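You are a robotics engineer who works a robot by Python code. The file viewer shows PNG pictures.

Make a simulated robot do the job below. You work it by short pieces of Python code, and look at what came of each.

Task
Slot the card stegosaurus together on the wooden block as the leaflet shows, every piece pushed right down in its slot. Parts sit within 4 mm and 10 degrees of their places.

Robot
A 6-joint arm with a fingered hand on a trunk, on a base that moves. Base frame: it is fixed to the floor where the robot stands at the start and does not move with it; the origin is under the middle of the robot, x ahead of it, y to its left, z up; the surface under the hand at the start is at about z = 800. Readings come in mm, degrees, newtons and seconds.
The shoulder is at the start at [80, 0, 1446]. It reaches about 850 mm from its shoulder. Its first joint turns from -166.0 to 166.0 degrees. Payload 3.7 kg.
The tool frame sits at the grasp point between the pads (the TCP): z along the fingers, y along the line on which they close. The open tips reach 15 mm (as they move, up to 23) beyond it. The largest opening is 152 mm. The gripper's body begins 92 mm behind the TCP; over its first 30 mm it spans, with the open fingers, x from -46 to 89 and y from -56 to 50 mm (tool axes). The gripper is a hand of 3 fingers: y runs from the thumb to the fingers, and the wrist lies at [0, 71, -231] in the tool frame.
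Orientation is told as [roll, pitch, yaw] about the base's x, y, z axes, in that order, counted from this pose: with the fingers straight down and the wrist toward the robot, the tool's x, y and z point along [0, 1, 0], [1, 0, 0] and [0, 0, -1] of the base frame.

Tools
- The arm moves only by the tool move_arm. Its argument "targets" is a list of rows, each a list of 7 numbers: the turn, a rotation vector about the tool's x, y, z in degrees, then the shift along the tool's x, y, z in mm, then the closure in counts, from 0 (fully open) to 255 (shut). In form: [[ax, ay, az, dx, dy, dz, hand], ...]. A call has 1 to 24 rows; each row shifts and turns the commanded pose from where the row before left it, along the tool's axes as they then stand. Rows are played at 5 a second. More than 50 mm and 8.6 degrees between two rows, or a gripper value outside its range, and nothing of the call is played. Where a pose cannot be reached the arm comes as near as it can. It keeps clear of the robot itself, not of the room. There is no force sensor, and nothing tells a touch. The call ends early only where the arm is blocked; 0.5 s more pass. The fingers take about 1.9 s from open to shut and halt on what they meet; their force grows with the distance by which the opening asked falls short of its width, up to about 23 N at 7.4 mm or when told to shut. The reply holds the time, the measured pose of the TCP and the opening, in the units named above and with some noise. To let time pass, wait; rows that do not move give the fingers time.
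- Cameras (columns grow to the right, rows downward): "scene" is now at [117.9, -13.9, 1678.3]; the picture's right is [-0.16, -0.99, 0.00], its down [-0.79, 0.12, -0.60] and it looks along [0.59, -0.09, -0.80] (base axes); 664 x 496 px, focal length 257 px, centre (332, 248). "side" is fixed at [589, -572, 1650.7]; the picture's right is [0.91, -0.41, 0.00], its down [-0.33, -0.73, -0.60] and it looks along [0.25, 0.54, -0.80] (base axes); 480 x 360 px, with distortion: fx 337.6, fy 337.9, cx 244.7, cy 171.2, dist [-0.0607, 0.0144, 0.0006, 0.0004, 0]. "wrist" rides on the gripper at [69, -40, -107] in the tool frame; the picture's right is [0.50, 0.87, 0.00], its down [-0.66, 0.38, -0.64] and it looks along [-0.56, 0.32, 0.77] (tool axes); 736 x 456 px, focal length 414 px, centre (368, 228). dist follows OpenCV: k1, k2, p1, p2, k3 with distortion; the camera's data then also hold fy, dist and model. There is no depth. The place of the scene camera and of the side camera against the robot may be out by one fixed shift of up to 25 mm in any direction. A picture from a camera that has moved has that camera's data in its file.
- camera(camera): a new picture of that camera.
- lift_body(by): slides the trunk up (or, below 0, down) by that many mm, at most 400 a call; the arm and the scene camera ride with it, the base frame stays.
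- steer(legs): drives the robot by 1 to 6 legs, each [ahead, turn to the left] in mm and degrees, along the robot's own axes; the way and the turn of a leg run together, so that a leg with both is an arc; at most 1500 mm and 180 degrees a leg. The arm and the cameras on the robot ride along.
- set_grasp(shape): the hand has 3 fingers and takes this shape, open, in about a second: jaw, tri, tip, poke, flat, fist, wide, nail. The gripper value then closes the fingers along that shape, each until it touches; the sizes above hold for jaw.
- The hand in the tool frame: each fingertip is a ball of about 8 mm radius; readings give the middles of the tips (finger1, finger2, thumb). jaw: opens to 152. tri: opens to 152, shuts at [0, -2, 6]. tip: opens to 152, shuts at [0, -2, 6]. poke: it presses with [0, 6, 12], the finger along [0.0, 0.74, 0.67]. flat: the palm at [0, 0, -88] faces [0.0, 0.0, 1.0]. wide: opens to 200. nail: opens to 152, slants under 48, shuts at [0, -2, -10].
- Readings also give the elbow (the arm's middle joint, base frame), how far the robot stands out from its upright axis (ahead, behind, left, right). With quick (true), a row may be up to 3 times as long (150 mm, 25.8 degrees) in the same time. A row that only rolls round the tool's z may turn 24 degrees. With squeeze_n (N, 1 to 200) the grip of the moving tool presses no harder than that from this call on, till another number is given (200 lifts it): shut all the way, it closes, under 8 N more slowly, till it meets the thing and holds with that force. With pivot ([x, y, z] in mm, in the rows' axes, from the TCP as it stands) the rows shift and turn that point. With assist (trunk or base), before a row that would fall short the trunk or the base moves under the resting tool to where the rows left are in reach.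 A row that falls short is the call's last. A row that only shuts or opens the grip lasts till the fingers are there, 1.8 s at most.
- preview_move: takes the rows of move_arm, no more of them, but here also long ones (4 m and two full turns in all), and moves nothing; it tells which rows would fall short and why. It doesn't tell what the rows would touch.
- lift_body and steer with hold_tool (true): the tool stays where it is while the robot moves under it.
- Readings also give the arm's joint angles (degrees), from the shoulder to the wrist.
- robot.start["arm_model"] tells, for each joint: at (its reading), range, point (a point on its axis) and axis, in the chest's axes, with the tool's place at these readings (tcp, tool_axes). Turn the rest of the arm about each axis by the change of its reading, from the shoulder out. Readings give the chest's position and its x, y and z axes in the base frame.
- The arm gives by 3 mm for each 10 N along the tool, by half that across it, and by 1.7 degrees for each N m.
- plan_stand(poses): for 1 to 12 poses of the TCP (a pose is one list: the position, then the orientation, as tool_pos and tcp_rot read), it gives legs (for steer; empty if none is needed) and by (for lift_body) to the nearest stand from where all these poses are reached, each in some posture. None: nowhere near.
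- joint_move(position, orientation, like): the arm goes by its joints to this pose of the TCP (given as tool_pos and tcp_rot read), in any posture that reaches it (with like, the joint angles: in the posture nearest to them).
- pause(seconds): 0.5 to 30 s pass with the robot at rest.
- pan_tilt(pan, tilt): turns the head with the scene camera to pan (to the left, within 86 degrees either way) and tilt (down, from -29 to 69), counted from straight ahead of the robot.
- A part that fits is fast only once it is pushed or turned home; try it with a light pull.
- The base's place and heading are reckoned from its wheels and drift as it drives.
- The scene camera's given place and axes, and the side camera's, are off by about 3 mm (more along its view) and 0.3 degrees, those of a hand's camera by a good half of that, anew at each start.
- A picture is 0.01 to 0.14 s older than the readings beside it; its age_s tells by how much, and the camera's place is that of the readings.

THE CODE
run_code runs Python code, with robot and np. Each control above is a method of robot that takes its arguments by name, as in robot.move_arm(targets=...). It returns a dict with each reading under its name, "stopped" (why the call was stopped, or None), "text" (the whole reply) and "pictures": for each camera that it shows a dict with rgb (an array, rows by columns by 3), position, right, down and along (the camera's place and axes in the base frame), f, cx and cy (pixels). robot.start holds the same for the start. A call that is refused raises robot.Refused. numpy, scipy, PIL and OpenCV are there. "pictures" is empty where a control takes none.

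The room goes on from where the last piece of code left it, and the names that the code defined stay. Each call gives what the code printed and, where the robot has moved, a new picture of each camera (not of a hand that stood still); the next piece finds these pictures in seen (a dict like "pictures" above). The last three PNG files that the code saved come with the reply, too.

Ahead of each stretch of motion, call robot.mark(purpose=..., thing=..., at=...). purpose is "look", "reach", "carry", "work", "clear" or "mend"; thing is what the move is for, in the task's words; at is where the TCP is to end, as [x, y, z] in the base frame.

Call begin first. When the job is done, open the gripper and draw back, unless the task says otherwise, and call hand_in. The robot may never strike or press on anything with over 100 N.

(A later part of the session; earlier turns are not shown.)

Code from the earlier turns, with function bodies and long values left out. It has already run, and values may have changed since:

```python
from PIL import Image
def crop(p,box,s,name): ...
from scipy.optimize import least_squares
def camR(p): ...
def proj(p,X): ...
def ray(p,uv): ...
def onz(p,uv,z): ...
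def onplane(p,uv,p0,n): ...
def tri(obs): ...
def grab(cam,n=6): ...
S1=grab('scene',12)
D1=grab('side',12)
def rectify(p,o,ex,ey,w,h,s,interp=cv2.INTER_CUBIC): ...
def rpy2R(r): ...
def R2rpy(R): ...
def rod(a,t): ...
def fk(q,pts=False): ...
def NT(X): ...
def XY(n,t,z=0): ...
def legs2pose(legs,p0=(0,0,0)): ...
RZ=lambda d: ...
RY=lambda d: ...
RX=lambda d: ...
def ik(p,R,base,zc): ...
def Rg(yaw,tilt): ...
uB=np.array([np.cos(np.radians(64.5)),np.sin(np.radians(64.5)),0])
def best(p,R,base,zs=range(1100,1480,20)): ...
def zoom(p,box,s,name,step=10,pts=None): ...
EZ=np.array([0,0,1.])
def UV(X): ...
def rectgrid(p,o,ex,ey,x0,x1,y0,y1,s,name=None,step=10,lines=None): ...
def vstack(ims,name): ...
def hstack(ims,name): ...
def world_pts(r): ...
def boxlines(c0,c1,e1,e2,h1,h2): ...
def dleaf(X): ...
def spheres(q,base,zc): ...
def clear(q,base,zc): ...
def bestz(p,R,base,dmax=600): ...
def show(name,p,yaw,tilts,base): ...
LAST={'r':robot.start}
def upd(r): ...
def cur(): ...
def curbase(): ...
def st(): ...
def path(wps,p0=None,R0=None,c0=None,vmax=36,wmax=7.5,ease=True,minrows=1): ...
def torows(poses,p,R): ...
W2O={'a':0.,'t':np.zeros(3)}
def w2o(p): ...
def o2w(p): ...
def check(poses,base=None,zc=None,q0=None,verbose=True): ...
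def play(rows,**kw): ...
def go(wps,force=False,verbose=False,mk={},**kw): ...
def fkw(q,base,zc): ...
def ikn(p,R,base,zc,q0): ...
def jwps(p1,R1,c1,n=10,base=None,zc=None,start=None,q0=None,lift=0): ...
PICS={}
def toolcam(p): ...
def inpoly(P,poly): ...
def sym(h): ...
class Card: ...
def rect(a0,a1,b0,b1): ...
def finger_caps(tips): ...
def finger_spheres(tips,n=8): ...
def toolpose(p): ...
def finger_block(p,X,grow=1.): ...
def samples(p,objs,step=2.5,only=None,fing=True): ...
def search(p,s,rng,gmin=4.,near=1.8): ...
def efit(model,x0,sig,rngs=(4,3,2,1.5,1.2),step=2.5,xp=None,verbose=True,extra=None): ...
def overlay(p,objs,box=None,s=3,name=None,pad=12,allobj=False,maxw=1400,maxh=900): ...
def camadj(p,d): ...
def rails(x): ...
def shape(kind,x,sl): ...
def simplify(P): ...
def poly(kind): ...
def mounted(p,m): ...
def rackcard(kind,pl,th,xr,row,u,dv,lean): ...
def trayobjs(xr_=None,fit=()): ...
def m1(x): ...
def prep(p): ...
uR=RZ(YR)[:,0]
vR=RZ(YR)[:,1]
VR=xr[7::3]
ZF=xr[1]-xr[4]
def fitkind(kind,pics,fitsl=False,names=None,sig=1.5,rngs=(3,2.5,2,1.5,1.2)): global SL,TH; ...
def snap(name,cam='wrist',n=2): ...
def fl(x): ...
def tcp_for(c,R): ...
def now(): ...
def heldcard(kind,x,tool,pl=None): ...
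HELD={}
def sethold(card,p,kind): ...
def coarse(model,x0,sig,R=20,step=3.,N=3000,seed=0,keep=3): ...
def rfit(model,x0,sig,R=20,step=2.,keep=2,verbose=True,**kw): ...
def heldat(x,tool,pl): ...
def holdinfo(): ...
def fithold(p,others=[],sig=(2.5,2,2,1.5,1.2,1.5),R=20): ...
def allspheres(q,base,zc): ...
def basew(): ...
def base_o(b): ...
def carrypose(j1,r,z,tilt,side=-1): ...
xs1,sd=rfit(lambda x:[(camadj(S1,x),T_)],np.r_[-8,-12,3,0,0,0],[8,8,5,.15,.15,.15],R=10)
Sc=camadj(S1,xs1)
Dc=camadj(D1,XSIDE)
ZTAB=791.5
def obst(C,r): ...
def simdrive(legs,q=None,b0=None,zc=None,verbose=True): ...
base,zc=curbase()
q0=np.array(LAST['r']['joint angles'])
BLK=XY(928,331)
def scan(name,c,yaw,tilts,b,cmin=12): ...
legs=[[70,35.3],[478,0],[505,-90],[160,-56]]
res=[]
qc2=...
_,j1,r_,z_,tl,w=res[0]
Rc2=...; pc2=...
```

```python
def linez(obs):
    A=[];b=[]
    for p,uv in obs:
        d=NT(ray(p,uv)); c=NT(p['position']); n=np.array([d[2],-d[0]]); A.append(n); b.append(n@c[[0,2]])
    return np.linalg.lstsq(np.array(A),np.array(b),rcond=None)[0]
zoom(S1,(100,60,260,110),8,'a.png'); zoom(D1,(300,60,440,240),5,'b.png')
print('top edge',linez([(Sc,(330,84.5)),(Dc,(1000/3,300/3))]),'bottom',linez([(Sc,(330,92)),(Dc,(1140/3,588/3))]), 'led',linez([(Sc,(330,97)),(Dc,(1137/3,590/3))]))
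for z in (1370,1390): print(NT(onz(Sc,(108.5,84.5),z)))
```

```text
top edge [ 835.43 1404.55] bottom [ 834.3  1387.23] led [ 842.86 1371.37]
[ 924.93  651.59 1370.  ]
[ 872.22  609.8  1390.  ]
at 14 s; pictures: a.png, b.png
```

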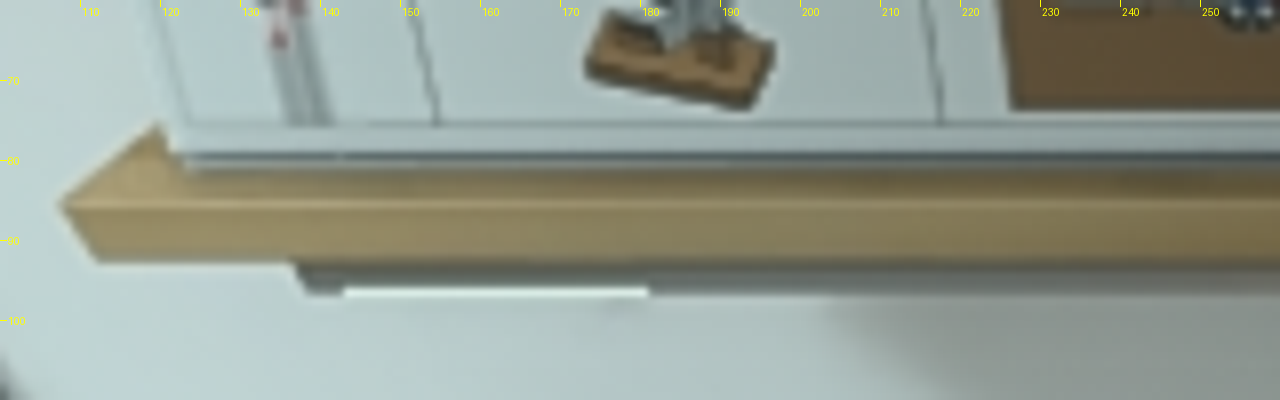

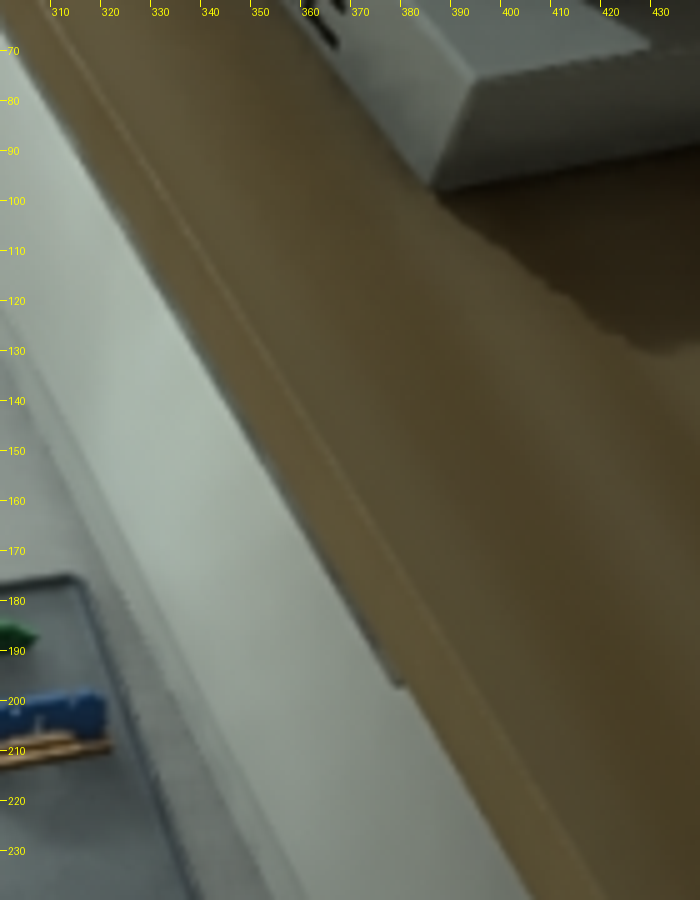

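```python
def obst(C,r):
    N=NT(o2w(C)) ; out={'leaf':(dleaf(o2w(C))-r).min(),'wall':(1062-N[:,0]-r).min()}
    d=np.linalg.norm(N-np.clip(N,[830,-1000,1368],[1100,605,1800]),axis=1); out['shelf']=(d-r).min()
    d=np.linalg.norm(N-np.clip(N,[995,780,950],[1100,1100,1130]),axis=1); out['handle']=(d-r).min()
    return out
pc2,Rc2=carrypose(55,380,1182,52); qc2=ikn(pc2,Rc2,base,zc,q0)
b,w=simdrive(legs,q=qc2)
if min(w['leaf'],w['wall'],w['shelf'],w['handle'])>=20:
    go(jwps(pc2,Rc2,255,n=4),vmax=45)
    upd(robot.steer(legs=legs[:3])); st(); print(basew())
    p=snap('w7'); s7=snap('s7','scene'); snap('d7','side')
    Image.fromarray(s7['rgb']).resize((1328,992),Image.BICUBIC).save('a.png')
```

```text
leg (70, 35.3) -> [134.3 137.9  90.9] tcp [ 547.  604. 1182.]
  leg (478, 0) -> [126.8 615.9  90.9] tcp [ 539. 1082. 1182.]
  leg (505, -90) -> [443.1 942.4   0.9] tcp [ 910.  530. 1182.]
  leg (160, -56) -> [580.  872.4 -55.1] tcp [ 499.  255. 1182.]
{'leaf': 30, 'wall': 88, 'shelf': 35, 'handle': 50, 'cab': 292, 'chair': 401}
{'t': 24.6, 'tool_pos': [965.3, 351.6, 1180.9], 'tcp_rot': [52.1, -0.2, -156.3], 'width': 4.2, 'fingertips': [[3.0, 2.8, 4.2], [-3.2, 2.1, 2.3], [-0.5, -12.0, 6.3]], 'joint angles': [54.8, 25.3, 0.0, 112.6, 39.7, -86.7, 87.3], 'robot x, y, heading': [591.1, 850.6, -11.3], 'chest position': [594.7, 852.8, 1445.6]}
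[450.63 936.95  -2.1 ]
at 25 s; pictures: scene, wrist, side, a.png
```

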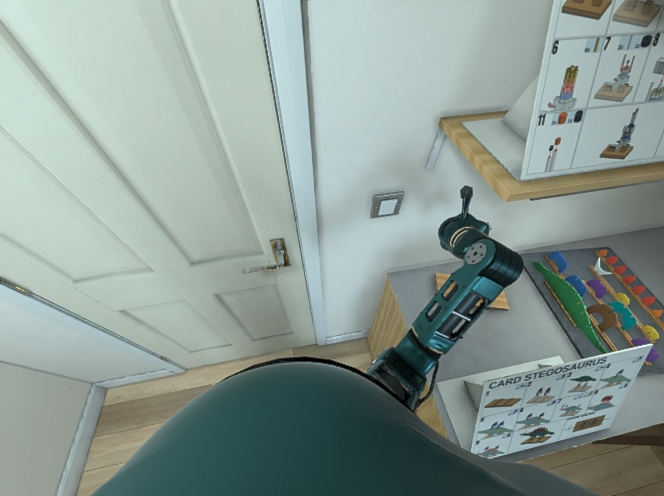

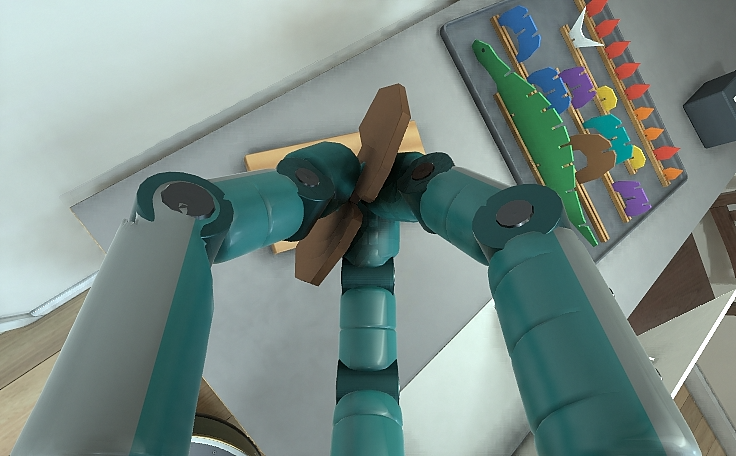

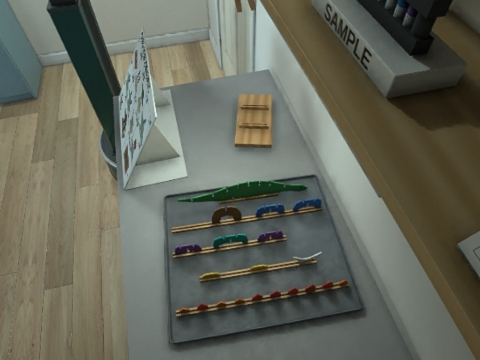

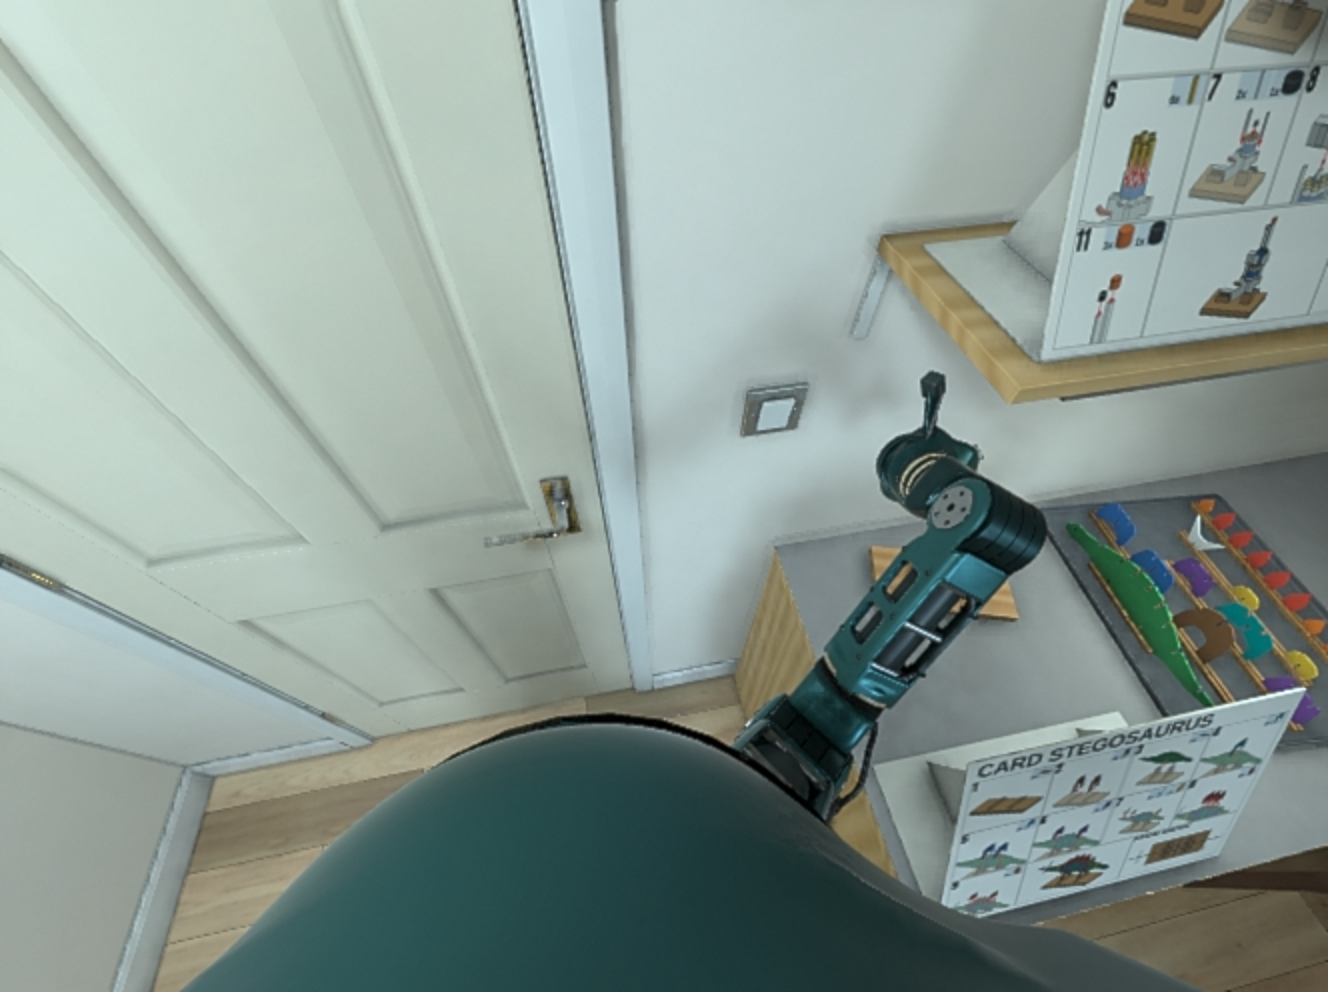

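```python
def inworld(p,a=None,t=None):
    a=p['w2o'][0] if a is None else a; t=p['w2o'][1] if t is None else t
    q=dict(p); M=RZ(a).T; q['position']=M@(p['position']-t)
    for k in('right','down','along'): q[k]=M@p[k]
    if 'tool' in p: q['tool']=(M@(p['tool'][0]-t),M@p['tool'][1])
    return q
def w2o_from(x,piv,a0,t0):
    """world turned by x[2] about piv (world) and shifted by x[:2]"""
    a=a0+x[2]; t=RZ(a0)@piv+t0+np.r_[x[0],x[1],0]-RZ(a)@piv; return a,t
def localize(pics,objs,piv,sig=(15,15,1.2),R=40,apply=True):
    a0,t0=W2O['a'],W2O['t'].copy(); piv=np.r_[piv[:2],0]
    x,sd=rfit(lambda x:[(inworld(p,*w2o_from(x,piv,a0,t0)),objs) for p in pics],np.zeros(3),sig,R=R,step=3)
    print('localize',x,sd,'q',round(rfit.q,2))
    if apply:
        W2O['a'],W2O['t']=w2o_from(x,piv,a0,t0)
        for p in pics: p['w2o']=(W2O['a'],W2O['t'].copy())
    print('base',basew()); return x
p=PICS['w7']
T_=trayobjs(fit=('all','rails'))
localize([p],T_,uR*800-vR*50)
pw=inworld(p); overlay(pw,T_,s=4,name='a.png')
print('table corner',NT(onz(pw,[(69,208),(200,375),(240,430)],ZTAB)))
s7w=inworld(camadj(PICS['s7'],np.r_[xs1[:3],0,0,0]),W2O['a'],W2O['t']); print('scene corner',NT(onz(s7w,[(388,273)],ZTAB)),'cab foot',NT(onz(s7w,[(367,337),(374,360)],0)))
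s7w=inworld(camadj(PICS['s7'],np.r_[RZ(-11)@xs1[:3],0,0,0]),W2O['a'],W2O['t']); print('scene corner',NT(onz(s7w,[(388,273)],ZTAB)),'cab foot',NT(onz(s7w,[(367,337),(374,360)],0)))
X,e=tri([(PICS['w0'],(571.5,114)),(PICS['w2'],(199,103.5))]); print(UV(X),e)
X,e=tri([(PICS['w3'],(122,152)),(PICS['w2'],(199,103.5))]); print(UV(X),e)
rectgrid(pw,(UV(X)[1])*vR+ZF*EZ,uR,EZ,595,1010,-10,110,3.5,'b.png',step=20)
```

```text
coarse [0.73, 0.64] fit [(1273, 0.37, 0.88)]
localize [-23.27   9.18  -0.25] [0.09 0.08 0.03] q 0.88
base [470.51 930.24  -1.85]
table corner [[1062.56  598.05  791.5 ]
 [ 839.86  598.15  791.5 ]
 [ 762.33  600.64  791.5 ]]
scene corner [[1060.87  585.22  791.5 ]] cab foot [[1056.72  584.74    0.  ]
 [ 912.64  579.69    0.  ]]
scene corner [[1060.2   588.22  791.5 ]] cab foot [[1056.05  587.74    0.  ]
 [ 911.97  582.69    0.  ]]
[607.55 106.58 837.3 ] [array([-2.9,  1.5]), array([-2.8, -1.7])]
[608.26 104.48 844.28] [array([0.6, 0.7]), array([-0.4, -0.5])]
at 25 s; pictures: a.png, b.png
```

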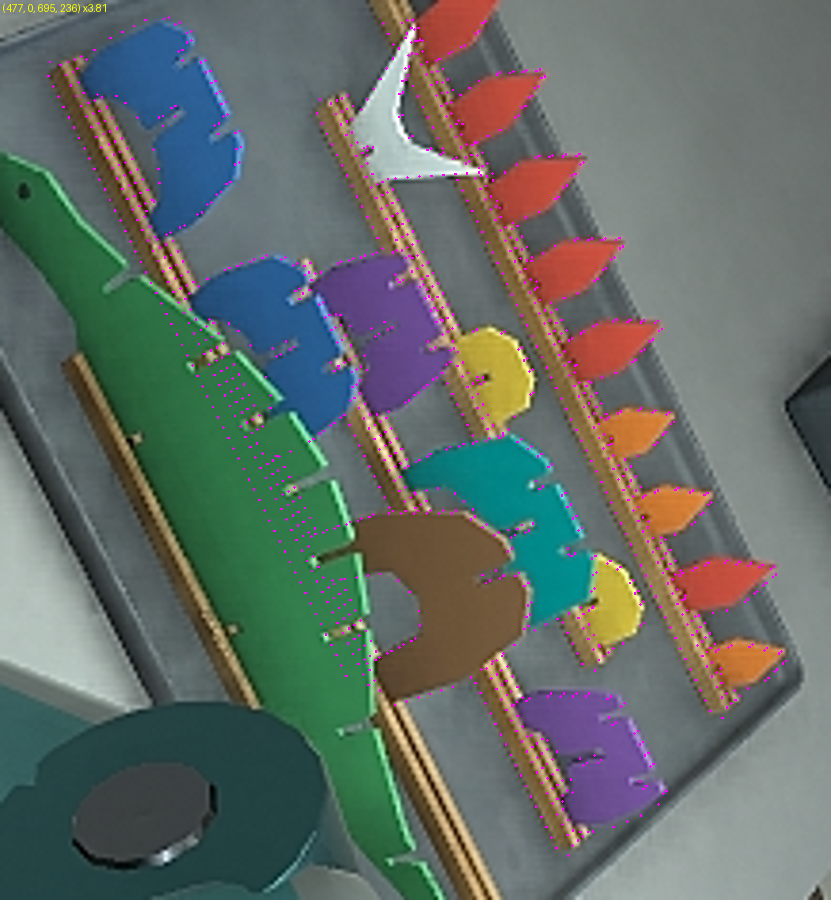

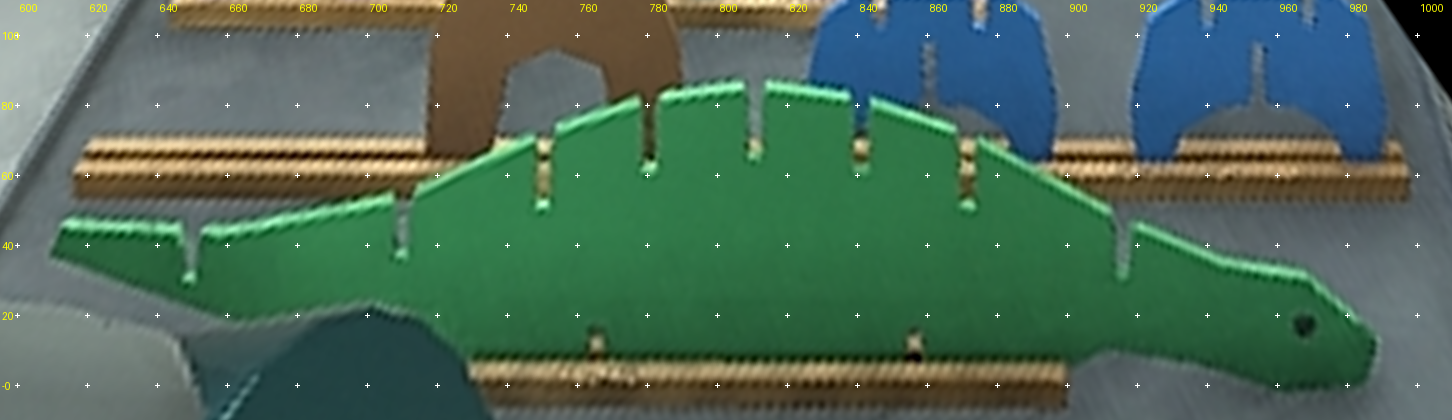

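```python
CABT=586.
(bx,by,bh),zc=curbase(); th=np.radians(np.arange(0,361,5))
circ=lambda r,z: np.c_[bx+r*np.cos(th),by+r*np.sin(th),np.full(len(th),z)]
sidep=np.array([bx,by,0])+RZ(bh)@[0,-304,0]
p=PICS['w7']
zoom(p,(150,360,330,456),7,'a.png',pts=[proj(p,circ(268,250)),proj(p,circ(268,30)),proj(p,sidep+EZ*80)])
print(proj(p,sidep+EZ*80))
for b in [(700,880,-22),(660,882,-28),(620,885,-30)]:
    print('== L',b)
    scan('leg far',BLK+uB*46+EZ*870,-115.5,[26],b); scan('leg far+',BLK+uB*46+EZ*910,-115.5,[26],b); scan('leg near',BLK-uB*46+EZ*870,64.5,[0,-15],b)
```

```text
[267.59 438.25]
== L (700, 880, -22)
leg far   -115.5  | 26: --
leg far+  -115.5  | 26: --
leg near  64.5  | 0: c77 1050-1400 | -15: c91 1050-1440
== L (660, 882, -28)
leg far   -115.5  | 26: c73 1360-1370
leg far+  -115.5  | 26: c73 1400-1410
leg near  64.5  | 0: c77 1050-1380 | -15: c91 1050-1430
== L (620, 885, -30)
leg far   -115.5  | 26: c73 1340-1360
leg far+  -115.5  | 26: c73 1380-1400
leg near  64.5  | 0: c77 1050-1350 | -15: c91 1050-1410
at 25 s; pictures: a.png
```

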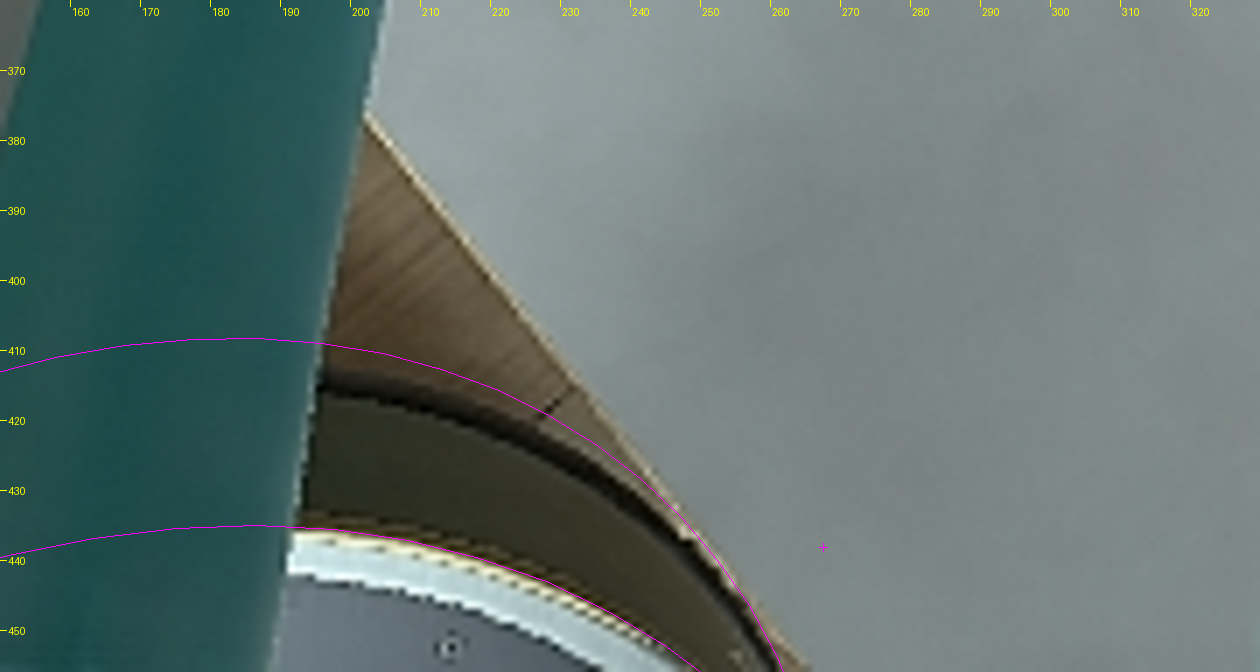

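```python
def Rw(yaw,tilt): return Rg(yaw+W2O['a'],tilt)
def arc_to(n,t,b=None):
    b=basew() if b is None else b; d=np.array([n,t])-b[:2]; a=np.degrees(np.arctan2(d[1],d[0]))-b[2]; a=(a+180)%360-180; L=np.linalg.norm(d); s=1
    if abs(a)>90: a=(a+360)%360-180; s=-1
    return [float(s*L*(np.radians(a)/np.sin(np.radians(a)) if abs(a)>1e-3 else 1)),float(2*a)]
leg=arc_to(585,876); b1=np.array(legs2pose([leg],basew())); print(leg,b1)
pi_=w2o(XY(935,450,1010)); Ri=Rw(-115.5,52); q=np.array(LAST['r']['joint angles']); okk=True
for f in np.linspace(0,1,5):
    bb=base_o(legs2pose([(leg[0]*f,leg[1]*f)],basew())); s,d=ik(pi_,Ri,bb,1366); print(round(d),[(x[0].round(),round(x[1])) for x in s],{k:round(v) for k,v in obst(*allspheres(s[0][0],bb,1366)).items()} if s else None); okk&=bool(s)
scan('leg far',BLK+uB*46+EZ*870,-115.5,[26],b1); scan('leg far+',BLK+uB*46+EZ*915,-115.5,[26],b1)
if okk:
    upd(robot.lift_body(by=-80)); 
    go(jwps(pi_,Ri,255,n=4),verbose=True); st(); snap('w8')
    upd(robot.steer(legs=[leg],hold_tool=True)); st(); print(basew()); p=snap('w9')
    Image.fromarray(PICS['w8']['rgb']).resize((1104,684),Image.BICUBIC).save('a.png')
```

```text
[130.3100528542209, -46.99723109154468] [585.   876.   -48.85]
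572 [(array([  67.,   45.,    0.,   53.,   63., -102.,   30.]), 13)] {'leaf': 37, 'wall': 58, 'shelf': 190, 'handle': 266}
544 [(array([  58.,   38.,    0.,   67.,   65., -107.,   35.]), 8)] {'leaf': 32, 'wall': 58, 'shelf': 190, 'handle': 266}
514 [(array([  48.,   32.,    0.,   78.,   67., -111.,   39.]), 4)] {'leaf': 32, 'wall': 58, 'shelf': 190, 'handle': 266}
483 [(array([  37.,   26.,    0.,   89.,   69., -114.,   43.]), 1)] {'leaf': 34, 'wall': 58, 'shelf': 190, 'handle': 266}
450 [] None
leg far   -115.5  | 26: c71 1330-1380
leg far+  -115.5  | 26: c73 1370-1420
at 25 s; pictures: none, as the robot has not moved
```

```python
pi_=w2o(XY(935,440,975)); Ri=Rw(-115.5,52); okk=True
for f in np.linspace(0,1,5):
    bb=base_o(legs2pose([(leg[0]*f,leg[1]*f)],basew())); s,d=ik(pi_,Ri,bb,1376); print(round(d),[(x[0].round(),round(x[1])) for x in s],{k:round(v) for k,v in obst(*allspheres(s[0][0],bb,1376)).items()} if s else None); okk&=bool(s) and d<600 and s[0][1]>3 and min(obst(*allspheres(s[0][0],bb,1376)).values())>20
if okk:
    upd(robot.lift_body(by=-70)); 
    go(jwps(pi_,Ri,255,n=4),verbose=True); st(); snap('w8')
    upd(robot.steer(legs=[leg],hold_tool=True)); st(); print(basew()); p=snap('w9')
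    Image.fromarray(PICS['w8']['rgb']).resize((1104,684),Image.BICUBIC).save('a.png')
```

```text
598 [(array([ 67.,  50.,   0.,  33.,  61., -95.,  16.]), 20)] {'leaf': 46, 'wall': 58, 'shelf': 202, 'handle': 275}
572 [(array([  58.,   40.,    0.,   53.,   62., -102.,   24.]), 13)] {'leaf': 31, 'wall': 58, 'shelf': 222, 'handle': 275}
543 [(array([  48.,   33.,    0.,   67.,   63., -107.,   29.]), 8)] {'leaf': 30, 'wall': 58, 'shelf': 222, 'handle': 275}
513 [(array([  38.,   26.,    0.,   79.,   65., -110.,   33.]), 5)] {'leaf': 33, 'wall': 58, 'shelf': 222, 'handle': 275}
482 [(array([  26.,   20.,    0.,   89.,   66., -112.,   37.]), 3)] {'leaf': 36, 'wall': 58, 'shelf': 212, 'handle': 275}
at 25 s; pictures: none, as the robot has not moved
```

```python
pi_=w2o(XY(942,440,985)); Ri=Rw(-115.5,57); okk=True
for f in np.linspace(0,1,5):
    bb=base_o(legs2pose([(leg[0]*f,leg[1]*f)],basew())); s,d=ik(pi_,Ri,bb,1376); print(round(d),[(x[0].round(),round(x[1])) for x in s],{k:round(v) for k,v in obst(*allspheres(s[0][0],bb,1376)).items()} if s else None); okk&=bool(s) and d<601 and s[0][1]>3 and min(obst(*allspheres(s[0][0],bb,1376)).values())>20
if okk:
    upd(robot.lift_body(by=-70)); 
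    go(jwps(pi_,Ri,255,n=4),verbose=True); st(); snap('w8')
    upd(robot.steer(legs=[leg],hold_tool=True)); st(); print(basew()); p=snap('w9')
    Image.fromarray(PICS['w8']['rgb']).resize((1104,684),Image.BICUBIC).save('a.png')
```

```text
597 [(array([ 68.,  49.,   0.,  35.,  64., -95.,  13.]), 20)] {'leaf': 41, 'wall': 48, 'shelf': 210, 'handle': 273}
571 [(array([  58.,   39.,    0.,   54.,   65., -101.,   21.]), 14)] {'leaf': 28, 'wall': 48, 'shelf': 230, 'handle': 273}
542 [(array([  49.,   32.,    0.,   67.,   67., -105.,   26.]), 10)] {'leaf': 28, 'wall': 48, 'shelf': 230, 'handle': 273}
512 [(array([  38.,   25.,    0.,   79.,   68., -108.,   30.]), 7)] {'leaf': 32, 'wall': 48, 'shelf': 230, 'handle': 273}
482 [(array([  27.,   19.,    0.,   89.,   70., -110.,   34.]), 5)] {'leaf': 35, 'wall': 48, 'shelf': 214, 'handle': 273}
ok (reach,margin,clear,dq): [(416, 28, 107, 5), (452, 27, 94, 10), (485, 26, 81, 10), (518, 25, 69, 11), (546, 24, 57, 11), (571, 22, 49, 12), (589, 21, 41, 12), (597, 20, 40, 7)] [ 67.83  48.39   0.    35.04  64.45 -94.83  13.16]
{'t': 27.9, 'tool_pos': [979.0, 291.9, 984.9], 'tcp_rot': [57.2, -0.1, -115.7], 'width': 4.2, 'fingertips': [[3.0, 2.8, 4.2], [-3.2, 2.1, 2.3], [-0.5, -12.0, 6.3]], 'joint angles': [67.8, 48.7, 0.0, 34.2, 64.5, -94.4, 12.5], 'robot x, y, heading': [591.1, 850.6, -11.3], 'chest position': [595.0, 852.4, 1375.8]}
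{'t': 35.4, 'tool_pos': [974.6, 289.6, 984.6], 'tcp_rot': [56.9, -0.2, -116.2], 'width': 4.2, 'fingertips': [[3.0, 2.8, 4.2], [-3.2, 2.1, 2.3], [-0.5, -12.0, 6.3]], 'joint angles': [26.9, 18.6, 0.0, 89.4, 69.4, -110.0, 33.5], 'robot x, y, heading': [694.8, 785.0, -58.8], 'chest position': [696.5, 781.0, 1376.8]}
[582.72 876.13 -49.35]
at 35 s; pictures: scene, wrist, side, a.png
```

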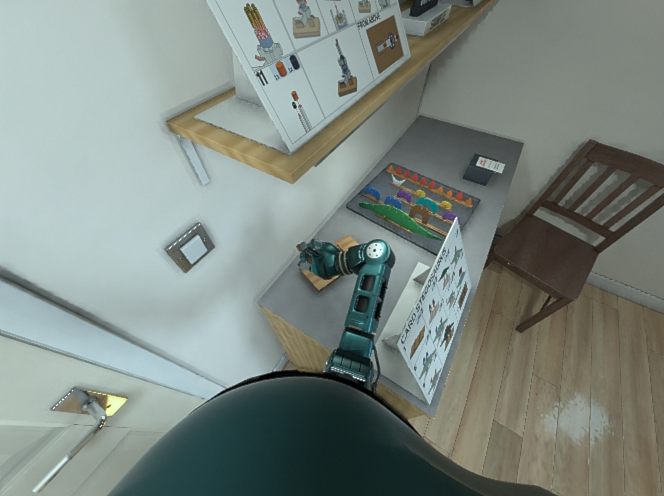

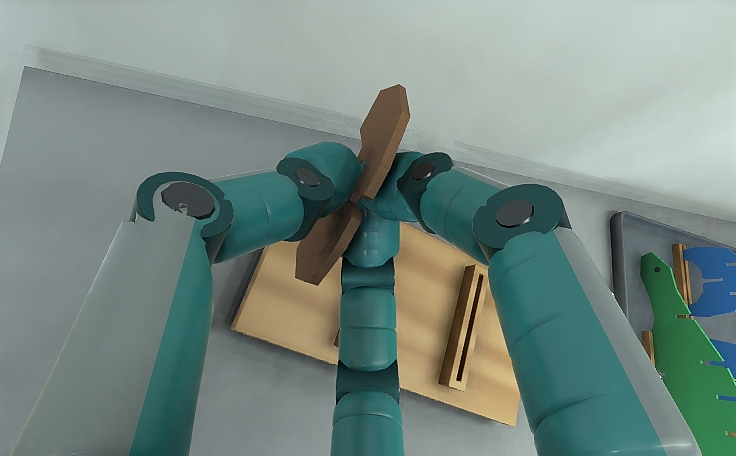

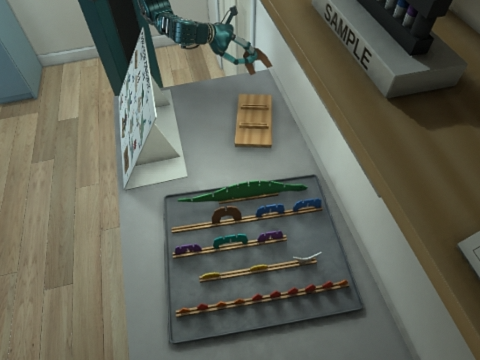

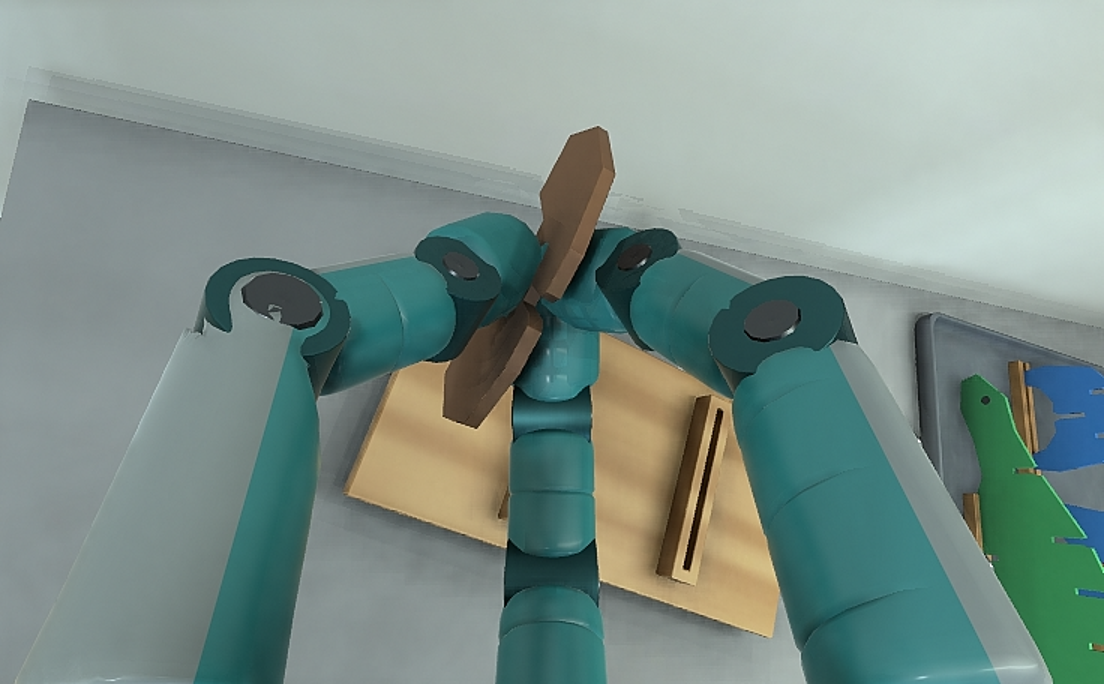

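```python
open('/workdir/fitlib.py','a').write(r'''
class Ring(Card):
    def __init__(s,outer,inner,th,R,t,**k):
        Card.__init__(s,np.vstack([outer,outer[:1],inner,inner[:1]]),th,R,t,**k); s.loops=[outer,inner]
    def edges(s):
        E=[Card(l,s.th,s.R,s.t).edges() for l in s.loops]; return np.vstack([e[0] for e in E]),np.vstack([e[1] for e in E])
''')
exec(open('/workdir/fitlib.py').read())
FLAT=np.array([[1,0,0],[0,0,-1.],[0,1,0]]).T
# block: cx,cy,yaw,ztop,L,W,H, pocket xa,xb, outer len, outer wid, inner len, inner wid, pocket height
BX=np.array([BLK[0],BLK[1],64.5,807,247,121,15.5,45.3,-45.3,99,15.5,88,4.3,13.])
def blockobjs(x=None,fit=True):
    x=BX if x is None else x; R=RZ(x[2]); c=np.array([x[0],x[1],x[3]])
    o=[Card(rect(-x[4]/2,x[4]/2,-x[5]/2,x[5]/2),x[6],R@FLAT,c-EZ*x[6]/2,fit=fit,name='block')]
    for xp in x[7:9]: o.append(Ring(rect(-x[10]/2,x[10]/2,-x[9]/2,x[9]/2),rect(-x[12]/2,x[12]/2,-x[11]/2,x[11]/2),x[13],R@FLAT,c+R@[xp,0,x[13]/2],fit=fit,name='pocket'))
    return o
def heldobj(pw,fit=False):
    c=heldcard(HELD['kind'],np.zeros(6),pw['tool']); c.fit=fit; return c
p8=inworld(PICS['w8']); p7=inworld(PICS['w7'])
def mb(x):
    b=BX.copy(); b[:4]=x; return [(q,blockobjs(b)+[heldobj(q)]) for q in (p8,p7)]
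x,sd=rfit(mb,BX[:4],[6,6,1,2],R=25); BX[:4]=x; print(x,sd,NT(np.r_[x[:2],0]))
hstack([overlay(p8,blockobjs()+[heldobj(p8)],s=3),overlay(p7,blockobjs()+[heldobj(p7)],s=3)],'a.png')
zoom(PICS['w9'],(425,255,500,400),7,'b.png')
```

```text
coarse [0.82, 0.8] fit [(437, 0.44, 0.88), (68, 0.4, 0.99)]
[961.02 169.72  63.16 807.69] [0.08 0.12 0.05 0.19] [921.5  321.26   0.  ]
at 35 s; pictures: a.png, b.png
```

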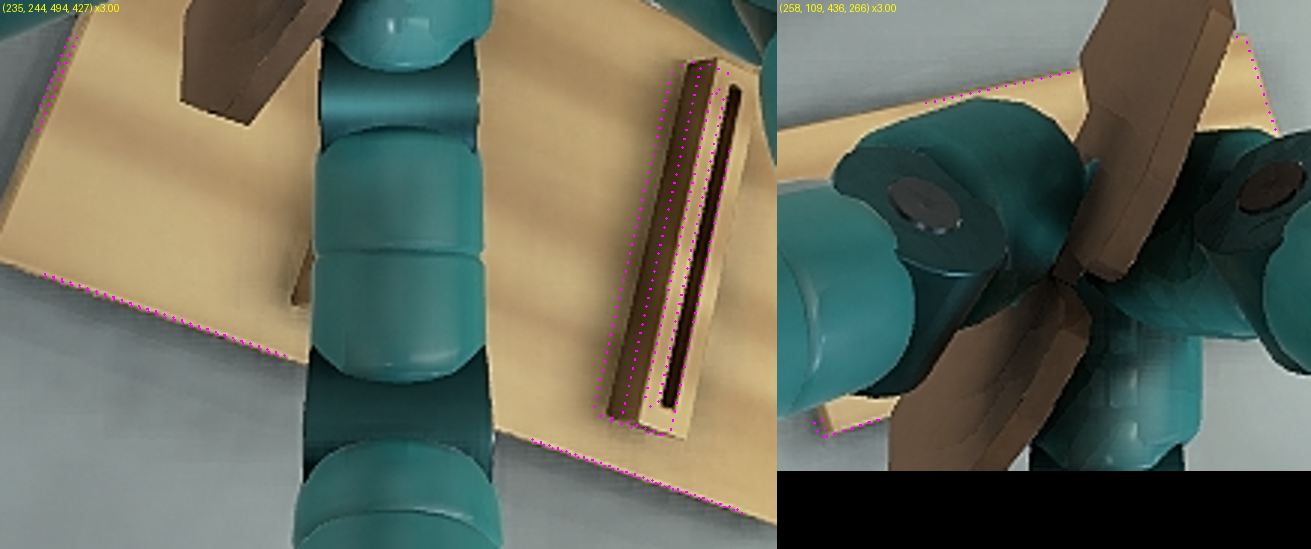

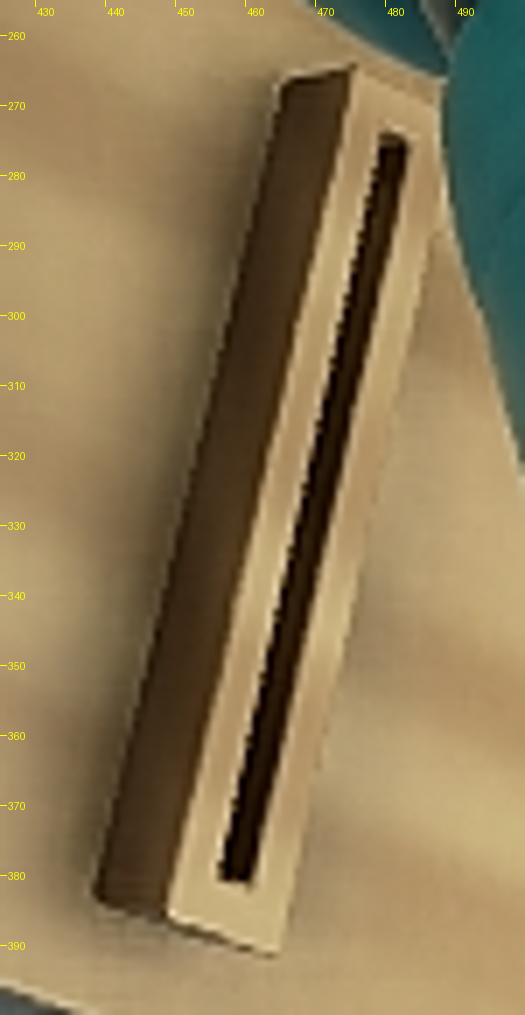

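```python
p9=inworld(PICS['w9']); R=RZ(BX[2]); c=np.r_[BX[:2],0]
B=lambda X:(np.asarray(X)-c)@R
for zt in (819,821): print(zt,B(onz(p9,[(475.3,264.3),(448.6,385.7),(464.5,391.3),(479.5,273.7),(483.3,275.2),(460.3,381.3),(456,380.5)],zt)).round(1).tolist())
print(B(onz(p9,[(465,267),(438,383),(231.5,328.5),(515,426)],807.7)).round(1).tolist())
print(B(onz(p8,[(464,265),(438,382),(231,329.5),(515,425)],807.7)).round(1).tolist())
pics=[PICS[k] for k in('w8','w7','w9','w6')]
def mb(x):
    o=blockobjs(x[:14]); out=[]
    for i,q in enumerate(pics):
        if i<2: q=inworld(q)
        else: q=inworld(q,*w2o_from(x[14+3*(i-2):17+3*(i-2)],np.r_[BLK[:2],0],*q['w2o']))
        out.append((q,o+[heldobj(q)]))
    return out
b=BX.copy(); b[7]=43; b[8]=-48; b[10]=14
x0=np.r_[b,0,0,0,0,0,0]
x,sd=rfit(lambda x:mb(np.r_[b,x,0,0,0])[2:3],np.zeros(3),[4,4,.7],R=20); x0[14:17]=x
x,sd=rfit(lambda x:mb(np.r_[b,0,0,0,x])[3:],np.zeros(3),[10,10,1],R=25); x0[17:]=x
print(x0)
x,sd=rfit(mb,x0,[2,2,.5,1,3,2,1,2,2,2,1,2,.4,1]+[2,2,.4]*2,R=10); print(x,'\n',sd)
M=mb(x); hstack([overlay(q,o,s=3) for q,o in (M[2],M[3])],'a.png')
```

```text
819 [[-49.0, -47.4, 819.0], [-48.5, 55.0, 819.0], [-64.2, 55.0, 819.0], [-55.3, -41.1, 819.0], [-59.5, -41.3, 819.0], [-58.4, 48.9, 819.0], [-54.2, 49.4, 819.0]]
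821 [[-47.6, -46.5, 821.0], [-47.0, 55.1, 821.0], [-62.7, 55.2, 821.0], [-53.8, -40.3, 821.0], [-58.0, -40.5, 821.0], [-56.9, 49.1, 821.0], [-52.7, 49.6, 821.0]]
[[-47.3, -45.6, 807.7], [-46.3, 54.9, 807.7], [120.7, 65.2, 807.7], [-131.6, 67.6, 807.7]]
[[-41.6, -52.4, 807.7], [-42.4, 48.2, 807.7], [123.1, 60.9, 807.7], [-126.9, 60.1, 807.7]]
coarse [0.84, 0.8] fit [(451, 0.29, 0.92)]
coarse [0.9, 0.89] fit [(242, 0.34, 0.91)]
[961.02 169.72  63.16 807.69 247.   121.    15.5   43.   -48.    99.    14.    88.     4.3   13.    -8.94  -4.13  -0.65   2.09   8.86   0.24]
coarse [0.89, 0.85] fit [(467, 0.15, 0.99), (70, 0.15, 0.99), (476, 0.16, 0.99), (247, 0.13, 0.93)]
[960.86 169.13  63.06 808.2  247.54 121.79  18.15  41.57 -48.69  98.14  15.77  86.2    4.64  14.26  -7.58  -2.04  -0.6    1.45   9.6    0.32] 
 [0.09 0.38 0.05 0.83 0.54 0.24 0.32 0.23 0.28 0.27 0.09 0.51 0.07 0.1  0.09 0.06 0.06 0.62 0.15 0.12]
at 35 s; pictures: a.png
```

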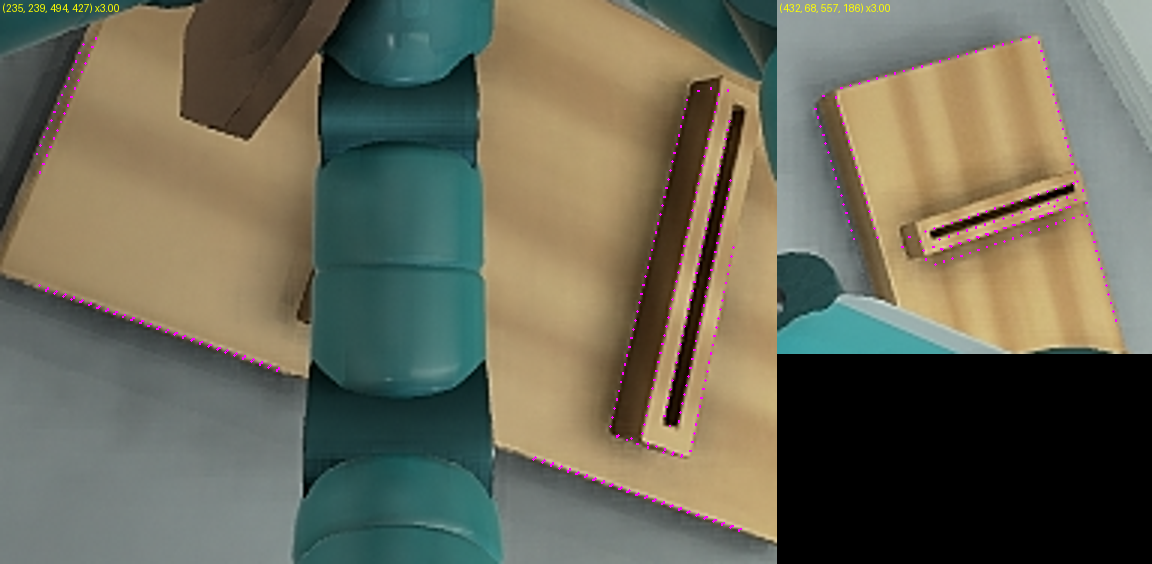

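```python
BXf=x.copy(); p8=inworld(PICS['w8'])
ims=[]
for i,b in enumerate([(220,310,260,350),(320,320,360,360),(495,400,535,440),(430,365,470,405)]):
    zoom(PICS['w8'],b,9,'t.png'); ims.append(Image.open('t.png').copy())
hstack(ims,'a.png')
ims=[]
for i,b in enumerate([(235,140,275,180),(395,110,435,150),(262,228,302,268)]):
    zoom(PICS['w7'],b,9,'t.png'); ims.append(Image.open('t.png').copy())
hstack(ims,'b.png')
import os; os.remove('t.png')
```

```text
at 35 s; pictures: a.png, b.png
```

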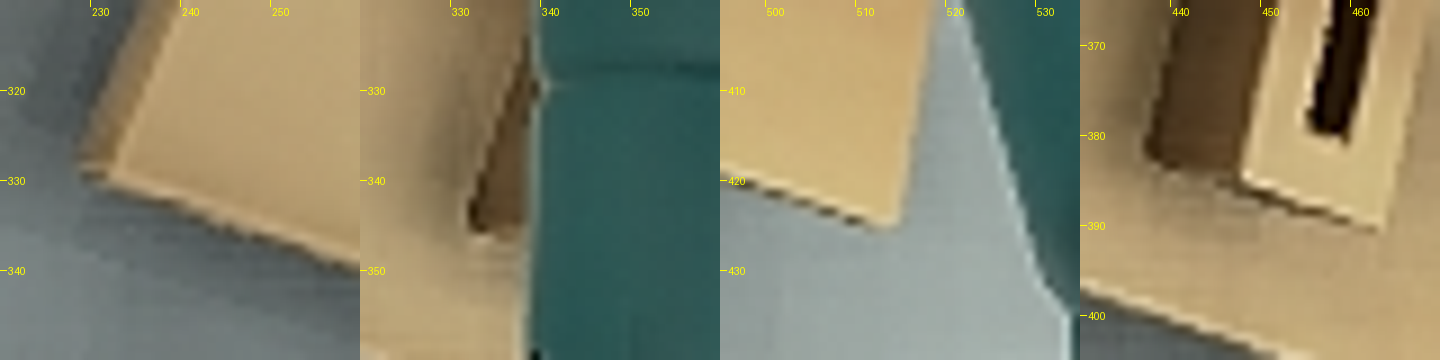

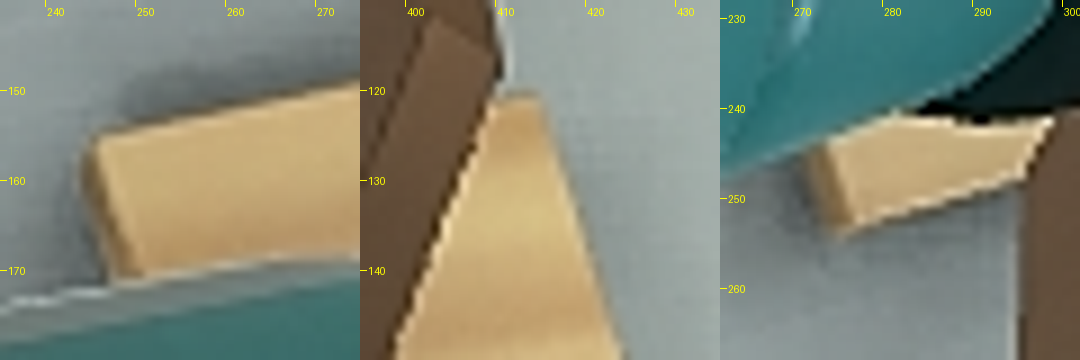

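```python
BX=BXf[:14].copy(); R=RZ(BX[2]); c=np.r_[BX[:2],0]
print('w8',B(onz(p8,[(232.5,329.3),(514.7,425.2),(332,345.8),(437,382.7)],BX[3])).round(1).tolist())
print('w7',B(onz(p7,[(245.5,155.2),(414.7,120.3),(277.7,252.7)],BX[3])).round(1).tolist())
print(tri([(p8,(232.5,329.3)),(p7,(277.7,252.7))]))
def bp(x,a,b,z): return np.array([x[0],x[1],x[3]])+RZ(x[2])@[a,b,z]
def extra(x):
    M=mb(x); q8,q7,q9,q6=[m[0] for m in M]; L,W_=x[4]/2,x[5]/2
    E=[proj(q8,bp(x,L,W_,0))-(232.5,329.3),proj(q8,bp(x,-L,W_,0))-(514.7,425.2),proj(q8,bp(x,x[7]+x[10]/2,x[9]/2,0))-(332,345.8),proj(q8,bp(x,x[8]+x[10]/2,x[9]/2,0))-(437,382.7),
       proj(q7,bp(x,L,-W_,0))-(245.5,155.2),proj(q7,bp(x,-L,-W_,0))-(414.7,120.3),proj(q7,bp(x,L,W_,0))-(277.7,252.7),
       proj(q6,bp(x,L,W_,0))-(452,98.3),proj(q6,bp(x,L,-W_,0))-(519.5,79.7),proj(q6,bp(x,x[7],x[11]/2,x[13]))-(483,146.3),proj(q6,bp(x,x[7],-x[11]/2,x[13]))-(531,130.3),
       proj(q6,bp(x,x[7]+x[10]/2,x[9]/2,x[13]))-(478.3,141.5),proj(q6,bp(x,x[7]-x[10]/2,-x[9]/2,x[13]))-(535,134.7),
       proj(q9,bp(x,x[8],-x[11]/2,x[13]))-(481.4,274.4),proj(q9,bp(x,x[8],x[11]/2,x[13]))-(458.2,380.9),proj(q9,bp(x,x[8]+x[10]/2,-x[9]/2,x[13]))-(475.3,264.3),proj(q9,bp(x,x[8]+x[10]/2,x[9]/2,x[13]))-(448.6,385.7),proj(q9,bp(x,x[8]-x[10]/2,x[9]/2,x[13]))-(464.5,391.3),proj(q9,bp(x,x[8]+x[10]/2,x[9]/2,0))-(438,383.3)]
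    return np.concatenate(E)/0.4
sg=np.array([3,3,.5,2,5,3,2,5,5,3,1,3,.4,2]+[3,3,.6]*2)
f=least_squares(lambda x:np.r_[extra(x),(x-BXf)/sg],BXf); print(f.x,np.abs(extra(f.x)).max()*.4)
x,sd=efit(mb,f.x,sg,rngs=(1.5,1.2,1.2),extra=extra); print(x,'\n',sd)
M=mb(x); hstack([overlay(q,o,s=3) for q,o in (M[2],M[3])],'a.png'); BXf=x
```

```text
w8 [[122.8, 60.8, 808.2], [-125.7, 60.3, 808.2], [53.0, 49.5, 808.2], [-40.8, 49.0, 808.2]]
w7 [[120.9, -61.7, 808.2], [-124.0, -60.9, 808.2], [120.3, 60.0, 808.2]]
(array([963.46, 308.68, 832.63]), [array([ 0.7, -1. ]), array([0. , 0.7])])
[961.13 170.16  63.08 813.34 243.27 120.78  18.15  46.25 -46.    98.92  15.45  87.57   4.64  13.75  -7.14  -2.03  -0.4   -1.18  11.21   0.25] 1.2858883186669345
fit (n,med px,frac): [(359, 0.14, 0.93), (54, 0.26, 1.0), (363, 0.16, 0.93), (237, 0.15, 1.0)]
[961.14 171.85  63.04 816.66 240.51 120.14  17.78  45.27 -45.17  97.62  15.33  86.4    4.45  13.9   -7.41  -2.08  -0.5   -3.96  11.8    0.32] 
 [0.1  0.45 0.04 0.9  0.61 0.28 0.35 0.22 0.26 0.28 0.09 0.41 0.08 0.1  0.08 0.06 0.06 0.67 0.15 0.11]
at 35 s; pictures: a.png
```

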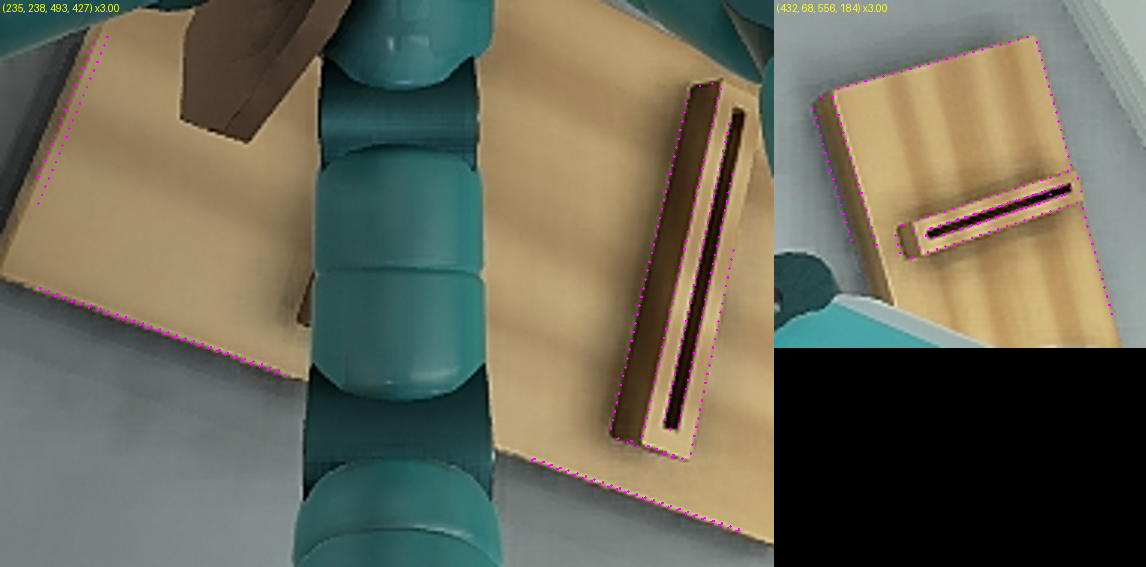

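```python
BX=BXf[:14].copy(); BX[3]=815
W2O['a'],W2O['t']=w2o_from(BXf[14:17],np.r_[BLK[:2],0],*PICS['w9']['w2o']); PICS['w9']['w2o']=(W2O['a'],W2O['t'].copy()); print(basew())
def bpose(a,z,b=0,yaw=-90):
    return RZ(BX[2]+yaw),np.array([BX[0],BX[1],BX[3]])+RZ(BX[2])@[a,b,z]
def toolfor(Rc,tc):
    R=Rc@HELD['R'].T; t=tc-R@HELD['t']; return w2o(t),RZ(W2O['a'])@R
c=fithold(PICS['w9'])
base,zc=curbase()
for h in [60,45,35,25,10,0,-14]:
    t,R=toolfor(*bpose(BX[7],BX[13]+h)); s,d=ik(t,R,base,zc); print(h,round(d),[(x[0].round(),round(x[1])) for x in s],{k:round(v) for k,v in obst(*allspheres(s[0][0],base,zc)).items()} if s else None)
```

```text
[584.95 876.45 -48.85]
coarse [0.85, 0.8] fit [(296, 0.14, 0.97)]
held: change [-2.37  1.16 -0.5   0.77 -0.1  -0.75] sd [0.03 0.07 0.04 0.03 0.04 0.17] | pinch in card [ 1.39 -1.15 63.52], normal in tool [-0.012, -0.994, 0.11], tilt 27.0
60 587 [] None
45 592 [(array([  23.,   49.,    0.,   39.,   48., -112.,   34.]), 3)] {'leaf': 77, 'wall': 83, 'shelf': 139, 'handle': 285}
35 597 [(array([  23.,   50.,    0.,   35.,   47., -110.,   32.]), 5)] {'leaf': 79, 'wall': 83, 'shelf': 138, 'handle': 286}
25 601 [(array([  23.,   51.,    0.,   30.,   46., -108.,   29.]), 7)] {'leaf': 83, 'wall': 83, 'shelf': 135, 'handle': 287}
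10 607 [] None
0 612 [] None
-14 618 [] None
at 35 s; pictures: none, as the robot has not moved
```

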